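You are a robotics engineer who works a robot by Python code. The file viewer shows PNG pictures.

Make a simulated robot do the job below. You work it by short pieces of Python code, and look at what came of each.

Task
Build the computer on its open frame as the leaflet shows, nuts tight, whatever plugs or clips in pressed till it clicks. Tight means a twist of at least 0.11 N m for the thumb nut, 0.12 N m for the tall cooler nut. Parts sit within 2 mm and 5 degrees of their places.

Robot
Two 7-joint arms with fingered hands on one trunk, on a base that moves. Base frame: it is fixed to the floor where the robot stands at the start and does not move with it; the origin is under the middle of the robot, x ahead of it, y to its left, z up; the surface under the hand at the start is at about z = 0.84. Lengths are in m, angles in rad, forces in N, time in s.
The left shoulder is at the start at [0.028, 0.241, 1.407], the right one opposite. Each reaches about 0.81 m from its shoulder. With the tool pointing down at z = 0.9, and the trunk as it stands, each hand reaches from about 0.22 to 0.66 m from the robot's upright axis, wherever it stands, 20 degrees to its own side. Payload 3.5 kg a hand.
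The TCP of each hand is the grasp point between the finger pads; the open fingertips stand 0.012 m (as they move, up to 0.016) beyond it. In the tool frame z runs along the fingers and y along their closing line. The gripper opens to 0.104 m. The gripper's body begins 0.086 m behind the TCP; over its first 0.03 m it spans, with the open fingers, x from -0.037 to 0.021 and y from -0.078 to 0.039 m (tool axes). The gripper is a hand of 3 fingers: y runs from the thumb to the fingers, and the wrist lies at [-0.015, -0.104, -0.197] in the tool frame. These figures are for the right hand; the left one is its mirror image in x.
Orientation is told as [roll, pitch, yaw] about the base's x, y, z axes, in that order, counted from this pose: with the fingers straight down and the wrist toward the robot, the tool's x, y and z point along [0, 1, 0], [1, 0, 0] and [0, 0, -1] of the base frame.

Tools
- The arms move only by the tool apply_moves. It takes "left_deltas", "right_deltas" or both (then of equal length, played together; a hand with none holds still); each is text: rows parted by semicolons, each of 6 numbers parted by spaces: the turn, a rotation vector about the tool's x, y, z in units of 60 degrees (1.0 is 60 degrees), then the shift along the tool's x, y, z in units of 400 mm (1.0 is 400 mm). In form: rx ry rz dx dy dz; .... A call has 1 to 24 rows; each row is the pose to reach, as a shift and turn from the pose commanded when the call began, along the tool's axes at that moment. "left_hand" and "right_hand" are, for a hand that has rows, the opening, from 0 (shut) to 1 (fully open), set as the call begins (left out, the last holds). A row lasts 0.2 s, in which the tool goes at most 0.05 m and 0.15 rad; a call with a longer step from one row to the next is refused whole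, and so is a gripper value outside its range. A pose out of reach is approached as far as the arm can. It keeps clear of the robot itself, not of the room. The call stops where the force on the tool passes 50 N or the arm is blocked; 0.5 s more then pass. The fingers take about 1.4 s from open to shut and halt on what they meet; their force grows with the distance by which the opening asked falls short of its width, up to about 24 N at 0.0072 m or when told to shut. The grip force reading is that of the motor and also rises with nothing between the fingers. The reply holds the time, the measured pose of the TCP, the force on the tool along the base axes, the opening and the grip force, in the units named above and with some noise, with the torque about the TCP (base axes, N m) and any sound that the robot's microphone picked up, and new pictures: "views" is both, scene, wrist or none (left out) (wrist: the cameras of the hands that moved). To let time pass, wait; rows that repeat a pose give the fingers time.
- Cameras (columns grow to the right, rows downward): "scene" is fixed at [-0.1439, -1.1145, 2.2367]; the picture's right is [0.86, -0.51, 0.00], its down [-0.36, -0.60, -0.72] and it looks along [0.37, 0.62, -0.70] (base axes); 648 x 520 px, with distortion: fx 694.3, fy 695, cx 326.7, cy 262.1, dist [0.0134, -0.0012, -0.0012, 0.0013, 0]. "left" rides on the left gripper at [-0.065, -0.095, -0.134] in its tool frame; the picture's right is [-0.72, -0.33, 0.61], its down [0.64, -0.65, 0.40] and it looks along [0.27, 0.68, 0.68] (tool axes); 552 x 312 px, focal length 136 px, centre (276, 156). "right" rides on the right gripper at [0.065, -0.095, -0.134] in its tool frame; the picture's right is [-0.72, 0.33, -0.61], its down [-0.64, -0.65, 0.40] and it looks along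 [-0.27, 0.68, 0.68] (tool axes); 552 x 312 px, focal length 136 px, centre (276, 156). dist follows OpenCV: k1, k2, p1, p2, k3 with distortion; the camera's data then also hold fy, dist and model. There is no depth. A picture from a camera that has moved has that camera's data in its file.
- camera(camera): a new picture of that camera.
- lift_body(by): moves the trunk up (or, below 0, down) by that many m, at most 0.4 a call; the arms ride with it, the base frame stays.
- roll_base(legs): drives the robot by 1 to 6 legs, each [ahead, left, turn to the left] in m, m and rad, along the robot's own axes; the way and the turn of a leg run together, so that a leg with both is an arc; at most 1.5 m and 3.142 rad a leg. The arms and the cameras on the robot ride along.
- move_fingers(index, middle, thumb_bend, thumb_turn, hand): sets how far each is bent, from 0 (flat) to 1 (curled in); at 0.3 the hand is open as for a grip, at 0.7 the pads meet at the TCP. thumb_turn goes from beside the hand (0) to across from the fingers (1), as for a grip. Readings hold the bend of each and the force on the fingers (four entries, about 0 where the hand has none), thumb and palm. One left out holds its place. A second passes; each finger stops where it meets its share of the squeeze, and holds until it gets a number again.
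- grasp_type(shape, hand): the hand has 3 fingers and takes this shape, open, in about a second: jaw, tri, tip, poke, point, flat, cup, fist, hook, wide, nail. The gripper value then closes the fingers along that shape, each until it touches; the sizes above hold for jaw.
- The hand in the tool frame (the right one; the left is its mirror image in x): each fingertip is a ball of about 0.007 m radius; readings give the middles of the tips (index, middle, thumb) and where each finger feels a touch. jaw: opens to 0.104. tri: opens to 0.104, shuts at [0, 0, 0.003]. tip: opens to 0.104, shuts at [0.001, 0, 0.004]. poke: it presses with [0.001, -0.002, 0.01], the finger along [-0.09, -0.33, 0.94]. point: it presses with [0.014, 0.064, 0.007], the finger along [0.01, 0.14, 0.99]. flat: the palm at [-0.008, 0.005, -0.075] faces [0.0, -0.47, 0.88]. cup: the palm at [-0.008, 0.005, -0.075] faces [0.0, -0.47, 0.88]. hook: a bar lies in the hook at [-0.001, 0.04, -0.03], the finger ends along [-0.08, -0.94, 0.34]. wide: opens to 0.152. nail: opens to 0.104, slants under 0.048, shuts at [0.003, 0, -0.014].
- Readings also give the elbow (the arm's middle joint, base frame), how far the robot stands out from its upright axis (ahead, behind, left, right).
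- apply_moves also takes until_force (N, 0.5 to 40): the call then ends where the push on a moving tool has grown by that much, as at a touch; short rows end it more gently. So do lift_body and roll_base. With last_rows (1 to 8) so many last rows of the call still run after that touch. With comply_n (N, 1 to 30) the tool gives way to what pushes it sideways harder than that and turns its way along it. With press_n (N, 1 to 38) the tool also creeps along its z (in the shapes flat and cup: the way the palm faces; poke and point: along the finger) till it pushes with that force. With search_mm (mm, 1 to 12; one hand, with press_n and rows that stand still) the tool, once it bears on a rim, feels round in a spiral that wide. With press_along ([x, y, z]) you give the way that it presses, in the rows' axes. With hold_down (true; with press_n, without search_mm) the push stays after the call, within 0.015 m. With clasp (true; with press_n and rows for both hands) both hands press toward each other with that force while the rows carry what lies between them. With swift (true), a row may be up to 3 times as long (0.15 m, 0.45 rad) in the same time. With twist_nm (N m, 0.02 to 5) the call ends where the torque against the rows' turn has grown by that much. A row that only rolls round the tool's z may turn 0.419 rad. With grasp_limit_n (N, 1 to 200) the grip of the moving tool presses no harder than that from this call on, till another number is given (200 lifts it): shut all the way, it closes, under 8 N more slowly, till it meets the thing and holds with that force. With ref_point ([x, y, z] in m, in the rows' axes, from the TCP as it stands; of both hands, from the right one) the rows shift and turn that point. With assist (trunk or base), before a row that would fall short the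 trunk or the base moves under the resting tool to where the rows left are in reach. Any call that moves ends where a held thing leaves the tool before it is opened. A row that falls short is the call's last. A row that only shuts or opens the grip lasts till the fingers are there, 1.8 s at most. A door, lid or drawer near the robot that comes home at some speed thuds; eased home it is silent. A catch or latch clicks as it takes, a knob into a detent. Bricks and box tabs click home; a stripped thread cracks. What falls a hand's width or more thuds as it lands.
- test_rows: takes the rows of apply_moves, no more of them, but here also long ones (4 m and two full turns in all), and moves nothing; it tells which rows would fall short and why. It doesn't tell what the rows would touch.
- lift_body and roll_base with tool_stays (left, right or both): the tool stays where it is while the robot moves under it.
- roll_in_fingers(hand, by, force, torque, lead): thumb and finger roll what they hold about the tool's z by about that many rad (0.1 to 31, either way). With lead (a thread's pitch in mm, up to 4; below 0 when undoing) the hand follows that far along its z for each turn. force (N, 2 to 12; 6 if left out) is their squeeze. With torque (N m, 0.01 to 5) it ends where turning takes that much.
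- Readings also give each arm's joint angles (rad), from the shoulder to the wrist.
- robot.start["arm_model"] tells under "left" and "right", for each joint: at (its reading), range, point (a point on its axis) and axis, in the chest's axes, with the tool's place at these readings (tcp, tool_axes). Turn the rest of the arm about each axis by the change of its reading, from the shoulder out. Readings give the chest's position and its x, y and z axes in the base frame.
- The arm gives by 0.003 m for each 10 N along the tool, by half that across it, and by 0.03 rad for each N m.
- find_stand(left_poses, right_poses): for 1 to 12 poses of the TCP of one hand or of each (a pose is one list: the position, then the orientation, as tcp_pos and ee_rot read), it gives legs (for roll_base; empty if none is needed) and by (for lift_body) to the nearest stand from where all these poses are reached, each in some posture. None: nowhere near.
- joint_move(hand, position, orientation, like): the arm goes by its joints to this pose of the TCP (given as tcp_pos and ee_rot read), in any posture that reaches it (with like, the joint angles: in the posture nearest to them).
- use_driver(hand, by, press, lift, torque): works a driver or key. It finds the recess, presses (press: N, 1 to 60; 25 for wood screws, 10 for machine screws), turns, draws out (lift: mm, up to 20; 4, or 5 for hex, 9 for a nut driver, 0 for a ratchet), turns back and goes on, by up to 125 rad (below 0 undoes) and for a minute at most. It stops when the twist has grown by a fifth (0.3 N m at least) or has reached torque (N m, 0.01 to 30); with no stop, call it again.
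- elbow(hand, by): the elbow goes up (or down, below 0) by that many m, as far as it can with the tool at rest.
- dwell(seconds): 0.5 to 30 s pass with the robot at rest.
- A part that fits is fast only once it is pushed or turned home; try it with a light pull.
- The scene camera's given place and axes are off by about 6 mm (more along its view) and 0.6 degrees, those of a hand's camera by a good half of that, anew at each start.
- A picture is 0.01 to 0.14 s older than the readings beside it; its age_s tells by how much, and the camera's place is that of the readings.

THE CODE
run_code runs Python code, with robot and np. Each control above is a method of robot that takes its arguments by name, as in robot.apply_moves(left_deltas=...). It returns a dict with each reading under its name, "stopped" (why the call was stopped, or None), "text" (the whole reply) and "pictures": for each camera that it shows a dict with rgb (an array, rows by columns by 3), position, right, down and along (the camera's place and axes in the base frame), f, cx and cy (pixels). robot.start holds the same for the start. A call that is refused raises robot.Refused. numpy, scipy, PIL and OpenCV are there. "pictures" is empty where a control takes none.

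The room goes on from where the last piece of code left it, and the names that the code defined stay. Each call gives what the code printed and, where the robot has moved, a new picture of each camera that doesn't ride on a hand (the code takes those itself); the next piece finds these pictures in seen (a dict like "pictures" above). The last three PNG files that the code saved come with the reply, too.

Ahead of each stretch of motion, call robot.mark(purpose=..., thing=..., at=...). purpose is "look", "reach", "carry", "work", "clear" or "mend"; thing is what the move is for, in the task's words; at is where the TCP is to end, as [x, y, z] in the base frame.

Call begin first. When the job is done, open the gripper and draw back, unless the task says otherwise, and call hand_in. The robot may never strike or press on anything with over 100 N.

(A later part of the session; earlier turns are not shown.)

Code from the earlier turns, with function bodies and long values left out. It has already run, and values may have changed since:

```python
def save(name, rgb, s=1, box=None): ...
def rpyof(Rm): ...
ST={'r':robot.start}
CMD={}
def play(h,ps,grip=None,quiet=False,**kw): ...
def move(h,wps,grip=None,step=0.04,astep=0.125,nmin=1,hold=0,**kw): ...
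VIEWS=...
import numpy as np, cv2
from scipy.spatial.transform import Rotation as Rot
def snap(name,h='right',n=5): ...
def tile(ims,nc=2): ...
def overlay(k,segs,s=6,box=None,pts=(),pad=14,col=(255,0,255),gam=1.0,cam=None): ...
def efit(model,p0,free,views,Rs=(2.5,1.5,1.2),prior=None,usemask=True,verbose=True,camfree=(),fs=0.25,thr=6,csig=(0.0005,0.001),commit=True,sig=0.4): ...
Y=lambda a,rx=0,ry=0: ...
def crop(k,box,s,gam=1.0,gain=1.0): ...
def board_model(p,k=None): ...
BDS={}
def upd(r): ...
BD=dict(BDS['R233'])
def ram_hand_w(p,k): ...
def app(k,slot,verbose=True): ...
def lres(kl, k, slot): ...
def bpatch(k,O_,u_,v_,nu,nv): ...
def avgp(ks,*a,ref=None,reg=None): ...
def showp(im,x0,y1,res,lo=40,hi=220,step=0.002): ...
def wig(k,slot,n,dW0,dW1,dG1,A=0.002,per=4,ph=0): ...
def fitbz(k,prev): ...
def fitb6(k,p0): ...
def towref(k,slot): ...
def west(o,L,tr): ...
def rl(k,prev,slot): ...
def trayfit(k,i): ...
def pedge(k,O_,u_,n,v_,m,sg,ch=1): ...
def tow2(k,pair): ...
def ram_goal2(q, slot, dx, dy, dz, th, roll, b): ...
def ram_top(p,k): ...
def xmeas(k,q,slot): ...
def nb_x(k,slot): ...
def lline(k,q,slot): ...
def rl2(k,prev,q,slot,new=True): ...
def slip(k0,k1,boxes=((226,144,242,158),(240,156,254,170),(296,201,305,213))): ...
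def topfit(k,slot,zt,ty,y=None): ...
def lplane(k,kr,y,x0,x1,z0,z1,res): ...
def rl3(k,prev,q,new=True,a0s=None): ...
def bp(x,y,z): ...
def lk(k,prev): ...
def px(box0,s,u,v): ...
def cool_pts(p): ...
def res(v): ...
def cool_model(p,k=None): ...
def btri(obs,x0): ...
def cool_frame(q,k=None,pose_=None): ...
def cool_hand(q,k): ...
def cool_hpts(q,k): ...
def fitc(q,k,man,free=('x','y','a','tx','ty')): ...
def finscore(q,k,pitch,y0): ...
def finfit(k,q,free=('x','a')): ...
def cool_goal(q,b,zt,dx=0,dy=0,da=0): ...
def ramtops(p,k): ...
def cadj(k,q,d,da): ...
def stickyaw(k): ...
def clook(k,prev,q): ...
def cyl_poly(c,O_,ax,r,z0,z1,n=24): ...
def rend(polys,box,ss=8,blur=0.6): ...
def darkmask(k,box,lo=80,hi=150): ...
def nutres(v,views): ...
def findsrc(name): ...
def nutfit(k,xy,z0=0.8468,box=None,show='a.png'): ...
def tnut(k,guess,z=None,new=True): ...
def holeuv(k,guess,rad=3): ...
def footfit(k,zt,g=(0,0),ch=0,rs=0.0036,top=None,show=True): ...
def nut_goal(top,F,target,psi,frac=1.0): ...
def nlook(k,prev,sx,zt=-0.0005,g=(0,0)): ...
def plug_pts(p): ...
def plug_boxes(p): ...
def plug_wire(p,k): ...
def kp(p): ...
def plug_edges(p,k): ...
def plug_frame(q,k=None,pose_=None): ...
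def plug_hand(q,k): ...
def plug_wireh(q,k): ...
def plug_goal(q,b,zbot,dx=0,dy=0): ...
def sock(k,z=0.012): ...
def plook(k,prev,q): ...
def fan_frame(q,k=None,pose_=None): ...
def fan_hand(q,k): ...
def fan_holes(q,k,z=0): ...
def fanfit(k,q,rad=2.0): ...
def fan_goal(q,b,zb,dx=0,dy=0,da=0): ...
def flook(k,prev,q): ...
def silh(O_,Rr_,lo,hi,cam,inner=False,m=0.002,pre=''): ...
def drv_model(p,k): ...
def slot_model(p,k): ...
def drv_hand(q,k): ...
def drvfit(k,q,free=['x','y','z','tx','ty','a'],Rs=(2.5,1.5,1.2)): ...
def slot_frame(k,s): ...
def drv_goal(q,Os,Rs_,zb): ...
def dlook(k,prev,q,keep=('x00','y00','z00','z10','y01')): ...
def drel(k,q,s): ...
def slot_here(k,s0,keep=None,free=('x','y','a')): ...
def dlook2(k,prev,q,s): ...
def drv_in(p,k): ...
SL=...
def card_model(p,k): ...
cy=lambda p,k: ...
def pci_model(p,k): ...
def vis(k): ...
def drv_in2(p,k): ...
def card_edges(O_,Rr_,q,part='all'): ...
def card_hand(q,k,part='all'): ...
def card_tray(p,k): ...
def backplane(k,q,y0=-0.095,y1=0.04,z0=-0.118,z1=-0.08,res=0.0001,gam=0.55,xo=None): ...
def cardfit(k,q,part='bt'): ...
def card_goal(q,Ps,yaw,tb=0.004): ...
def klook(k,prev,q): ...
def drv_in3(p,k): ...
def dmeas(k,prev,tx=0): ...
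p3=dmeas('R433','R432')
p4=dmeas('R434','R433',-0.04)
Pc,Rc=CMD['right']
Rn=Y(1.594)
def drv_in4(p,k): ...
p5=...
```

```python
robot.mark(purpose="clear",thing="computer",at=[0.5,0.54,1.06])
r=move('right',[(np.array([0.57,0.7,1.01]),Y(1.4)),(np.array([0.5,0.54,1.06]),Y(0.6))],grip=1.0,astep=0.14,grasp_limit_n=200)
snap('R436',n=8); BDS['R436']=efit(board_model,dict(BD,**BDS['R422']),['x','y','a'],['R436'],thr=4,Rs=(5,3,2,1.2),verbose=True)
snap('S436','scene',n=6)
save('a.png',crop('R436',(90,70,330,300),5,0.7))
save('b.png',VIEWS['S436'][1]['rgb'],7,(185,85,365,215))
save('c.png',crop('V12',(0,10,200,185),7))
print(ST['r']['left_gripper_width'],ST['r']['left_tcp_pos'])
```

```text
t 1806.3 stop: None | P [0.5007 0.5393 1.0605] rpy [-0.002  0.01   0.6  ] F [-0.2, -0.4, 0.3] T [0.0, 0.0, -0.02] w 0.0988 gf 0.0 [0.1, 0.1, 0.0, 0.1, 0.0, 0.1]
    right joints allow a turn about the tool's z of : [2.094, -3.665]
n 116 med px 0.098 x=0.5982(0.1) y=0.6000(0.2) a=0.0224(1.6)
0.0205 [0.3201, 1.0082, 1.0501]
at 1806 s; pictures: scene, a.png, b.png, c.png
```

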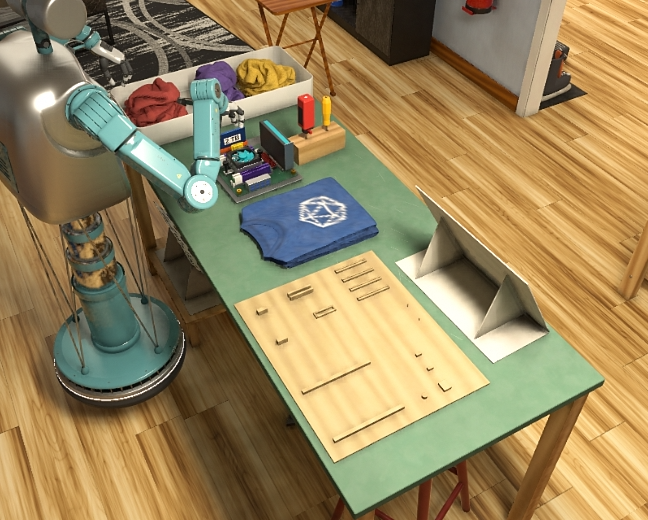

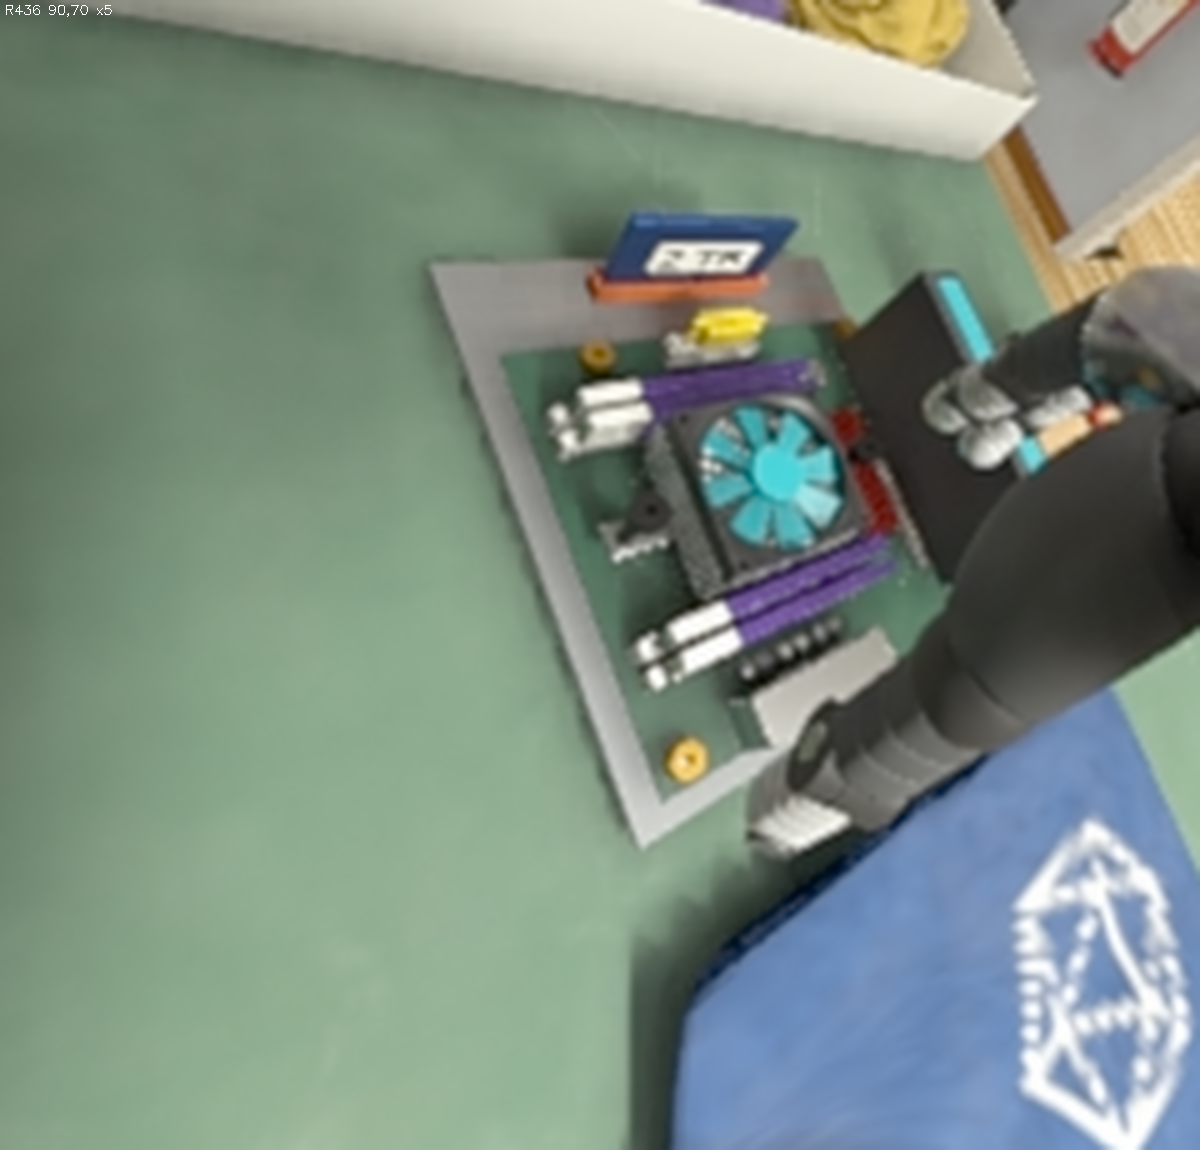

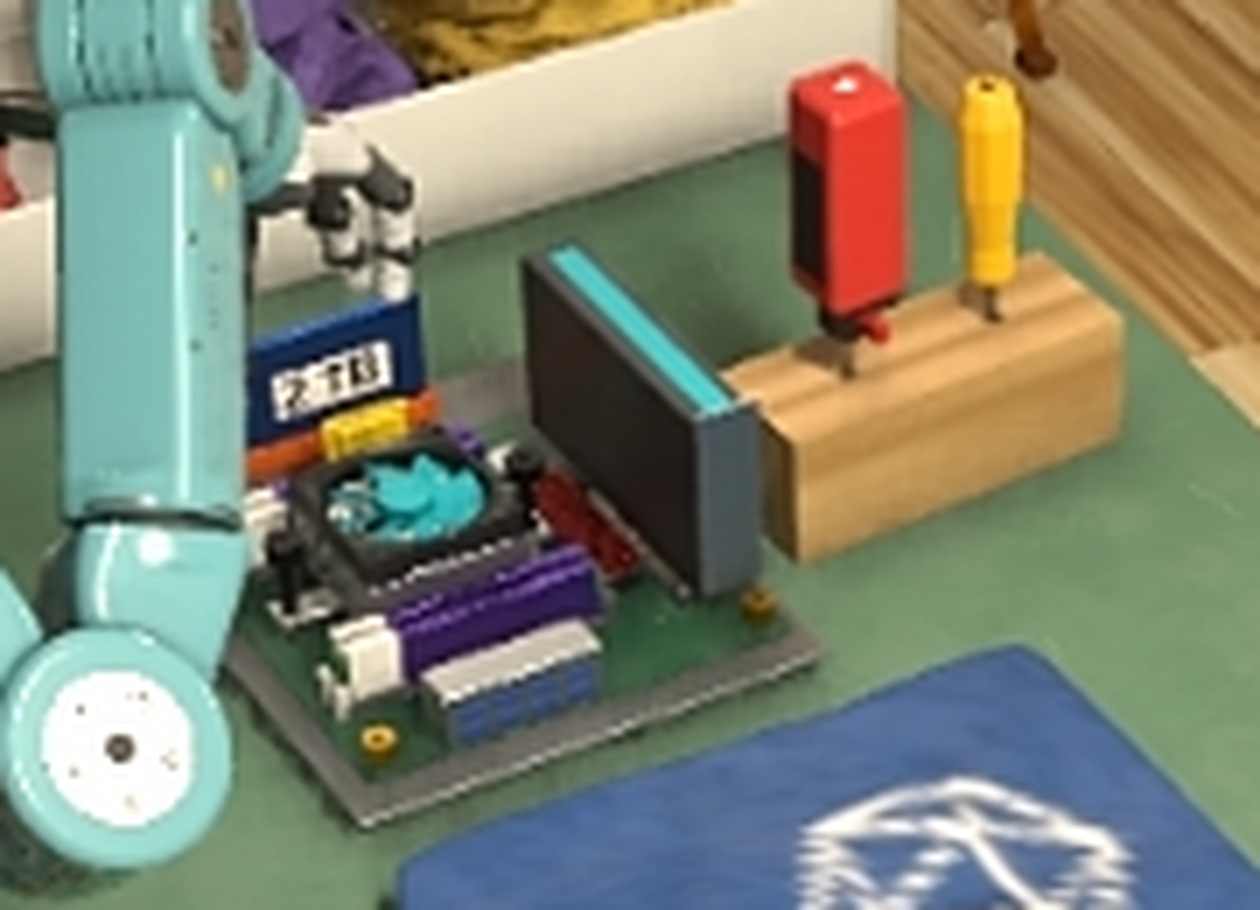

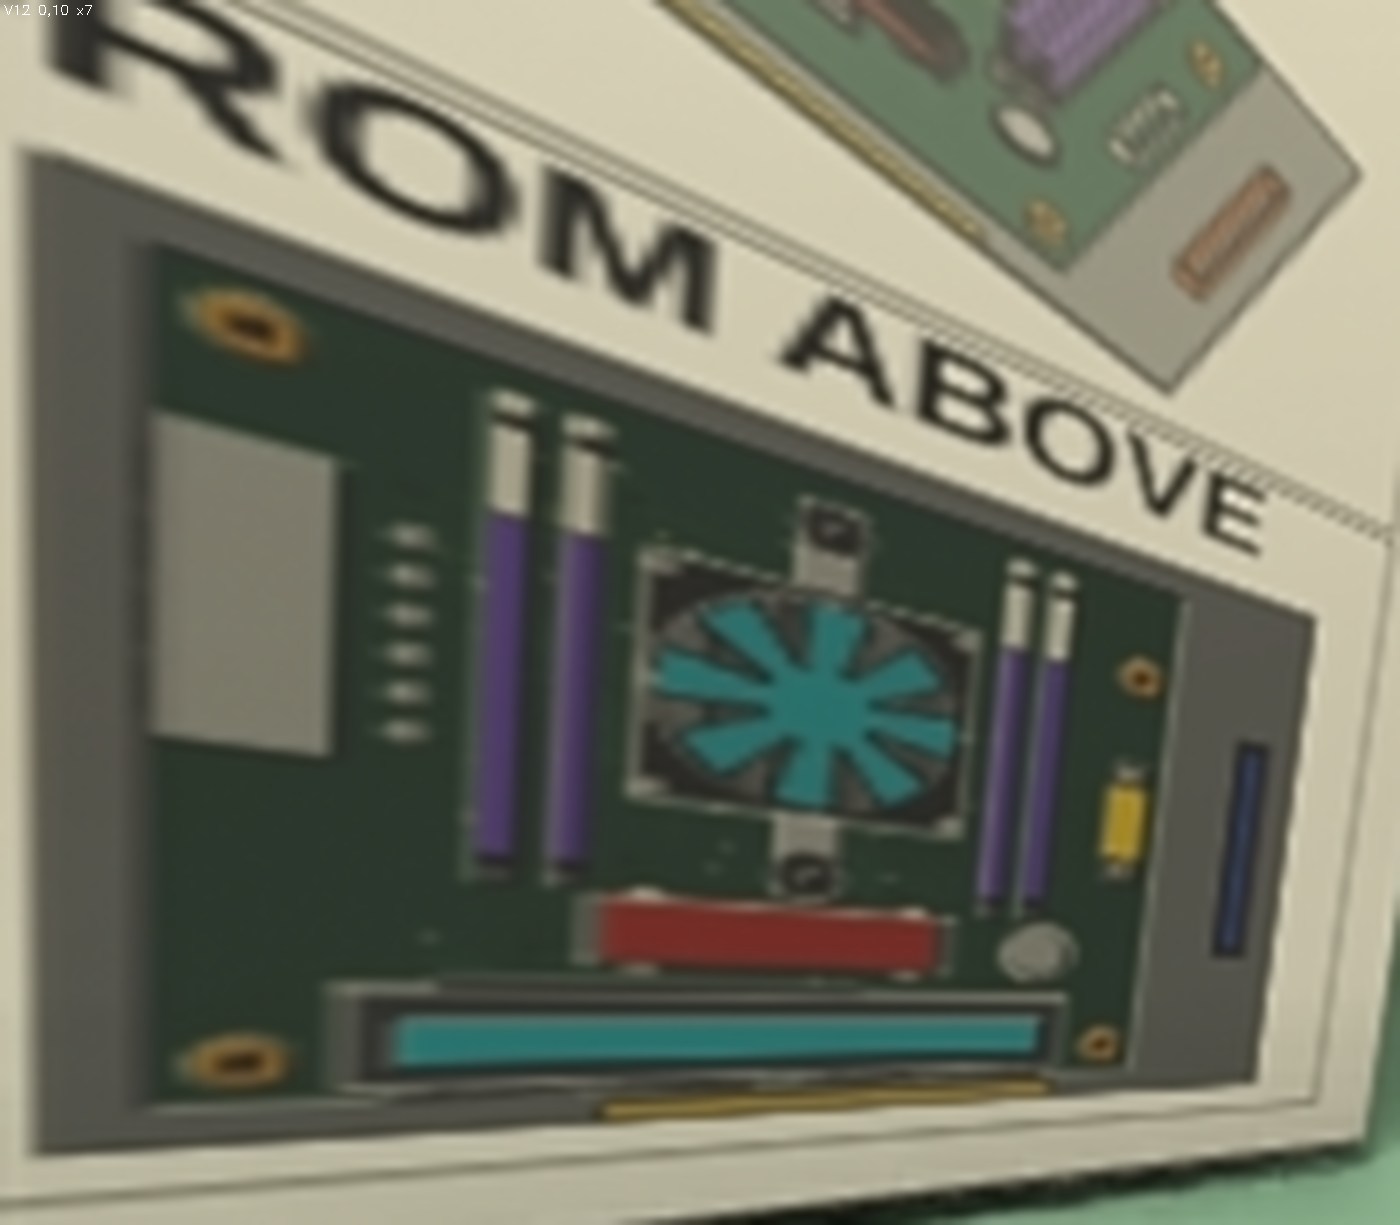

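```python
robot.mark(purpose="clear",thing="computer",at=[float(v) for v in ST['r']['left_tcp_pos']])
r=upd(robot.apply_moves(left_deltas="0 0 0 0 0 0",left_hand=1.0)); print(r['stopped'],r['left_gripper_width'],r['left_wrist_force'],r['right_gripper_width'])
snap('S437','scene',n=6)
s0=robot.start['pictures']['scene']['rgb']; s1=np.asarray(VIEWS['S437'][1]['rgb']).astype(np.uint8)
box=(100,30,620,480)
save('a.png',np.concatenate([np.asarray(s0)[box[1]:box[3],box[0]:box[2]],s1[box[1]:box[3],box[0]:box[2]]],1),1.8)
save('b.png',s1,5,(225,240,500,470))
```

```text
None 0.1018 [-0.6, -0.6, -0.2] 0.0988
at 1808 s; pictures: scene, a.png, b.png
```

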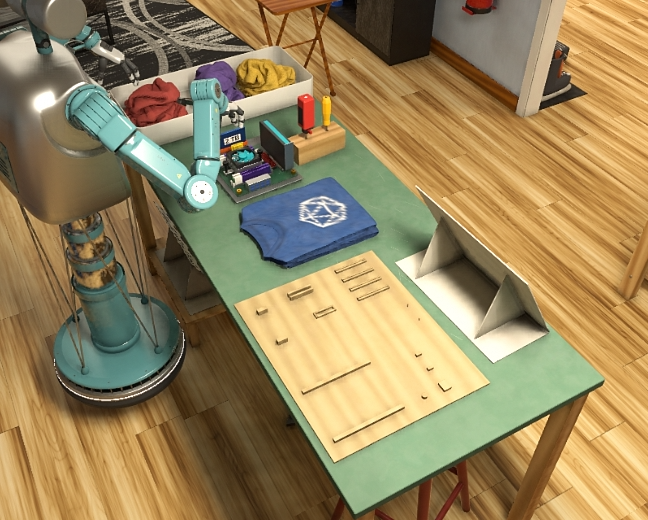

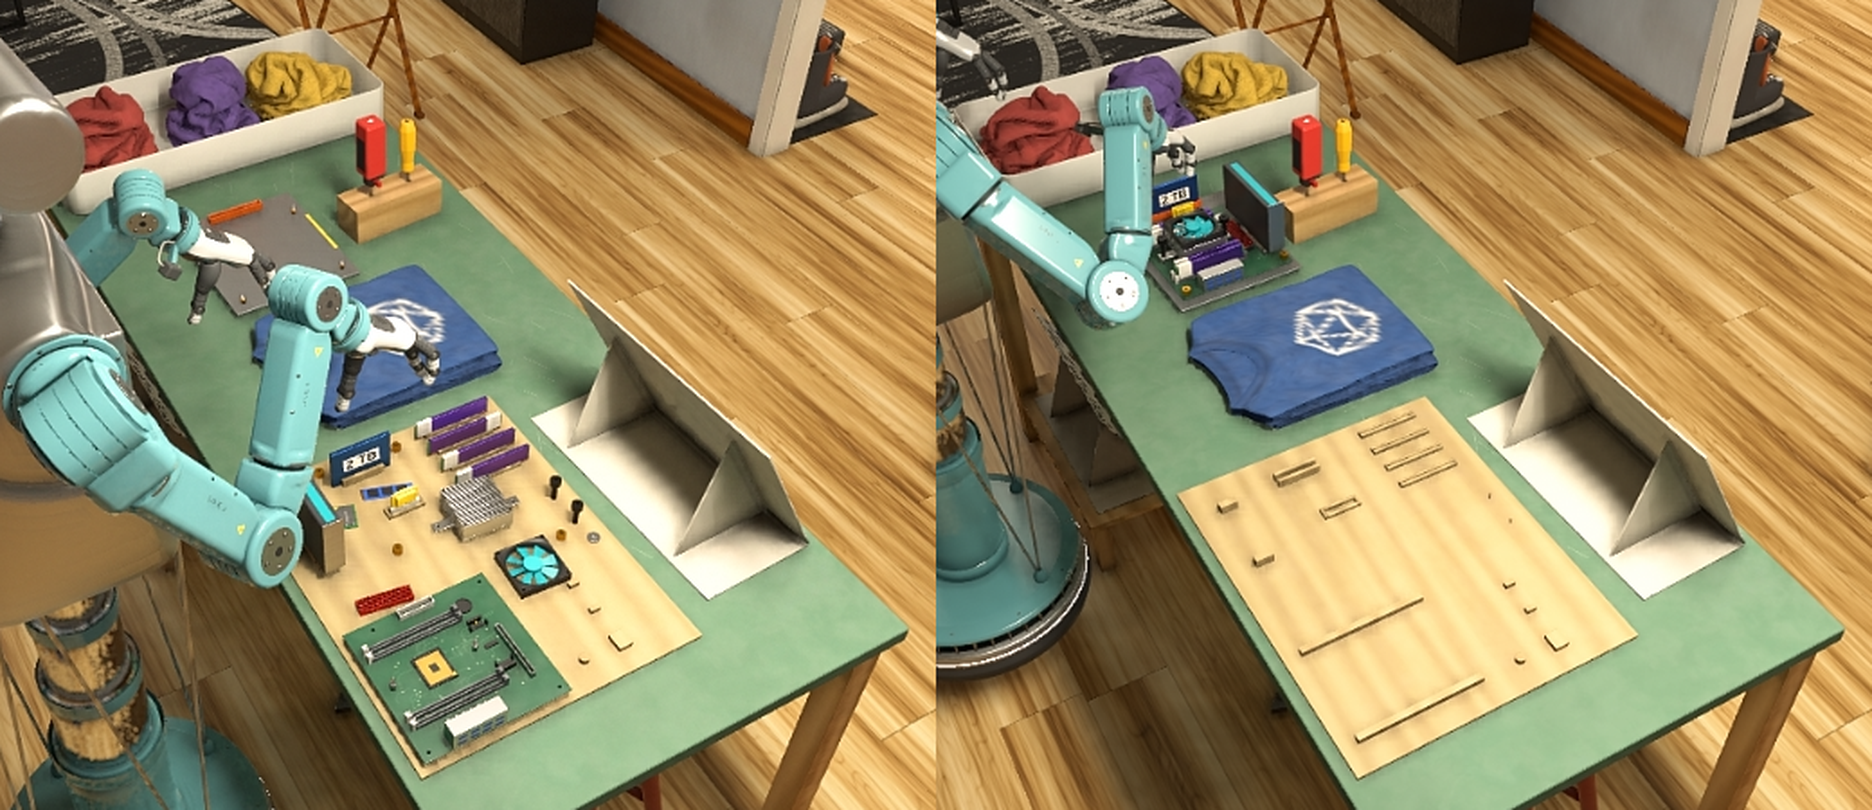

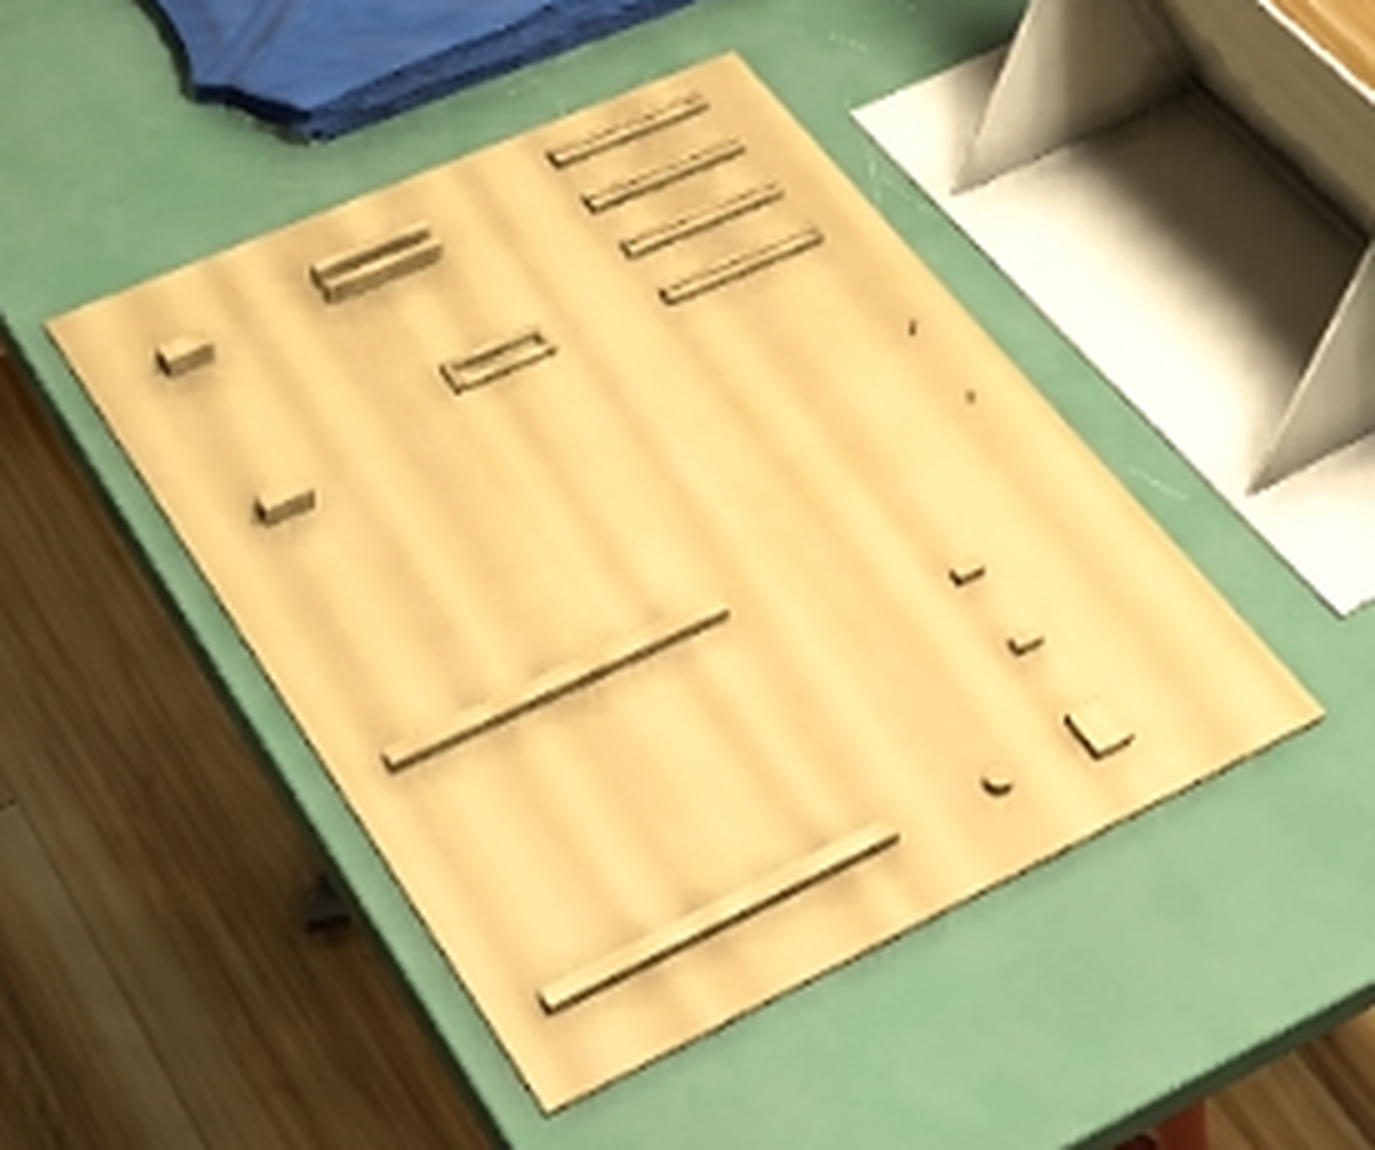

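Request:
hand_in()

```text
Handed in.
```

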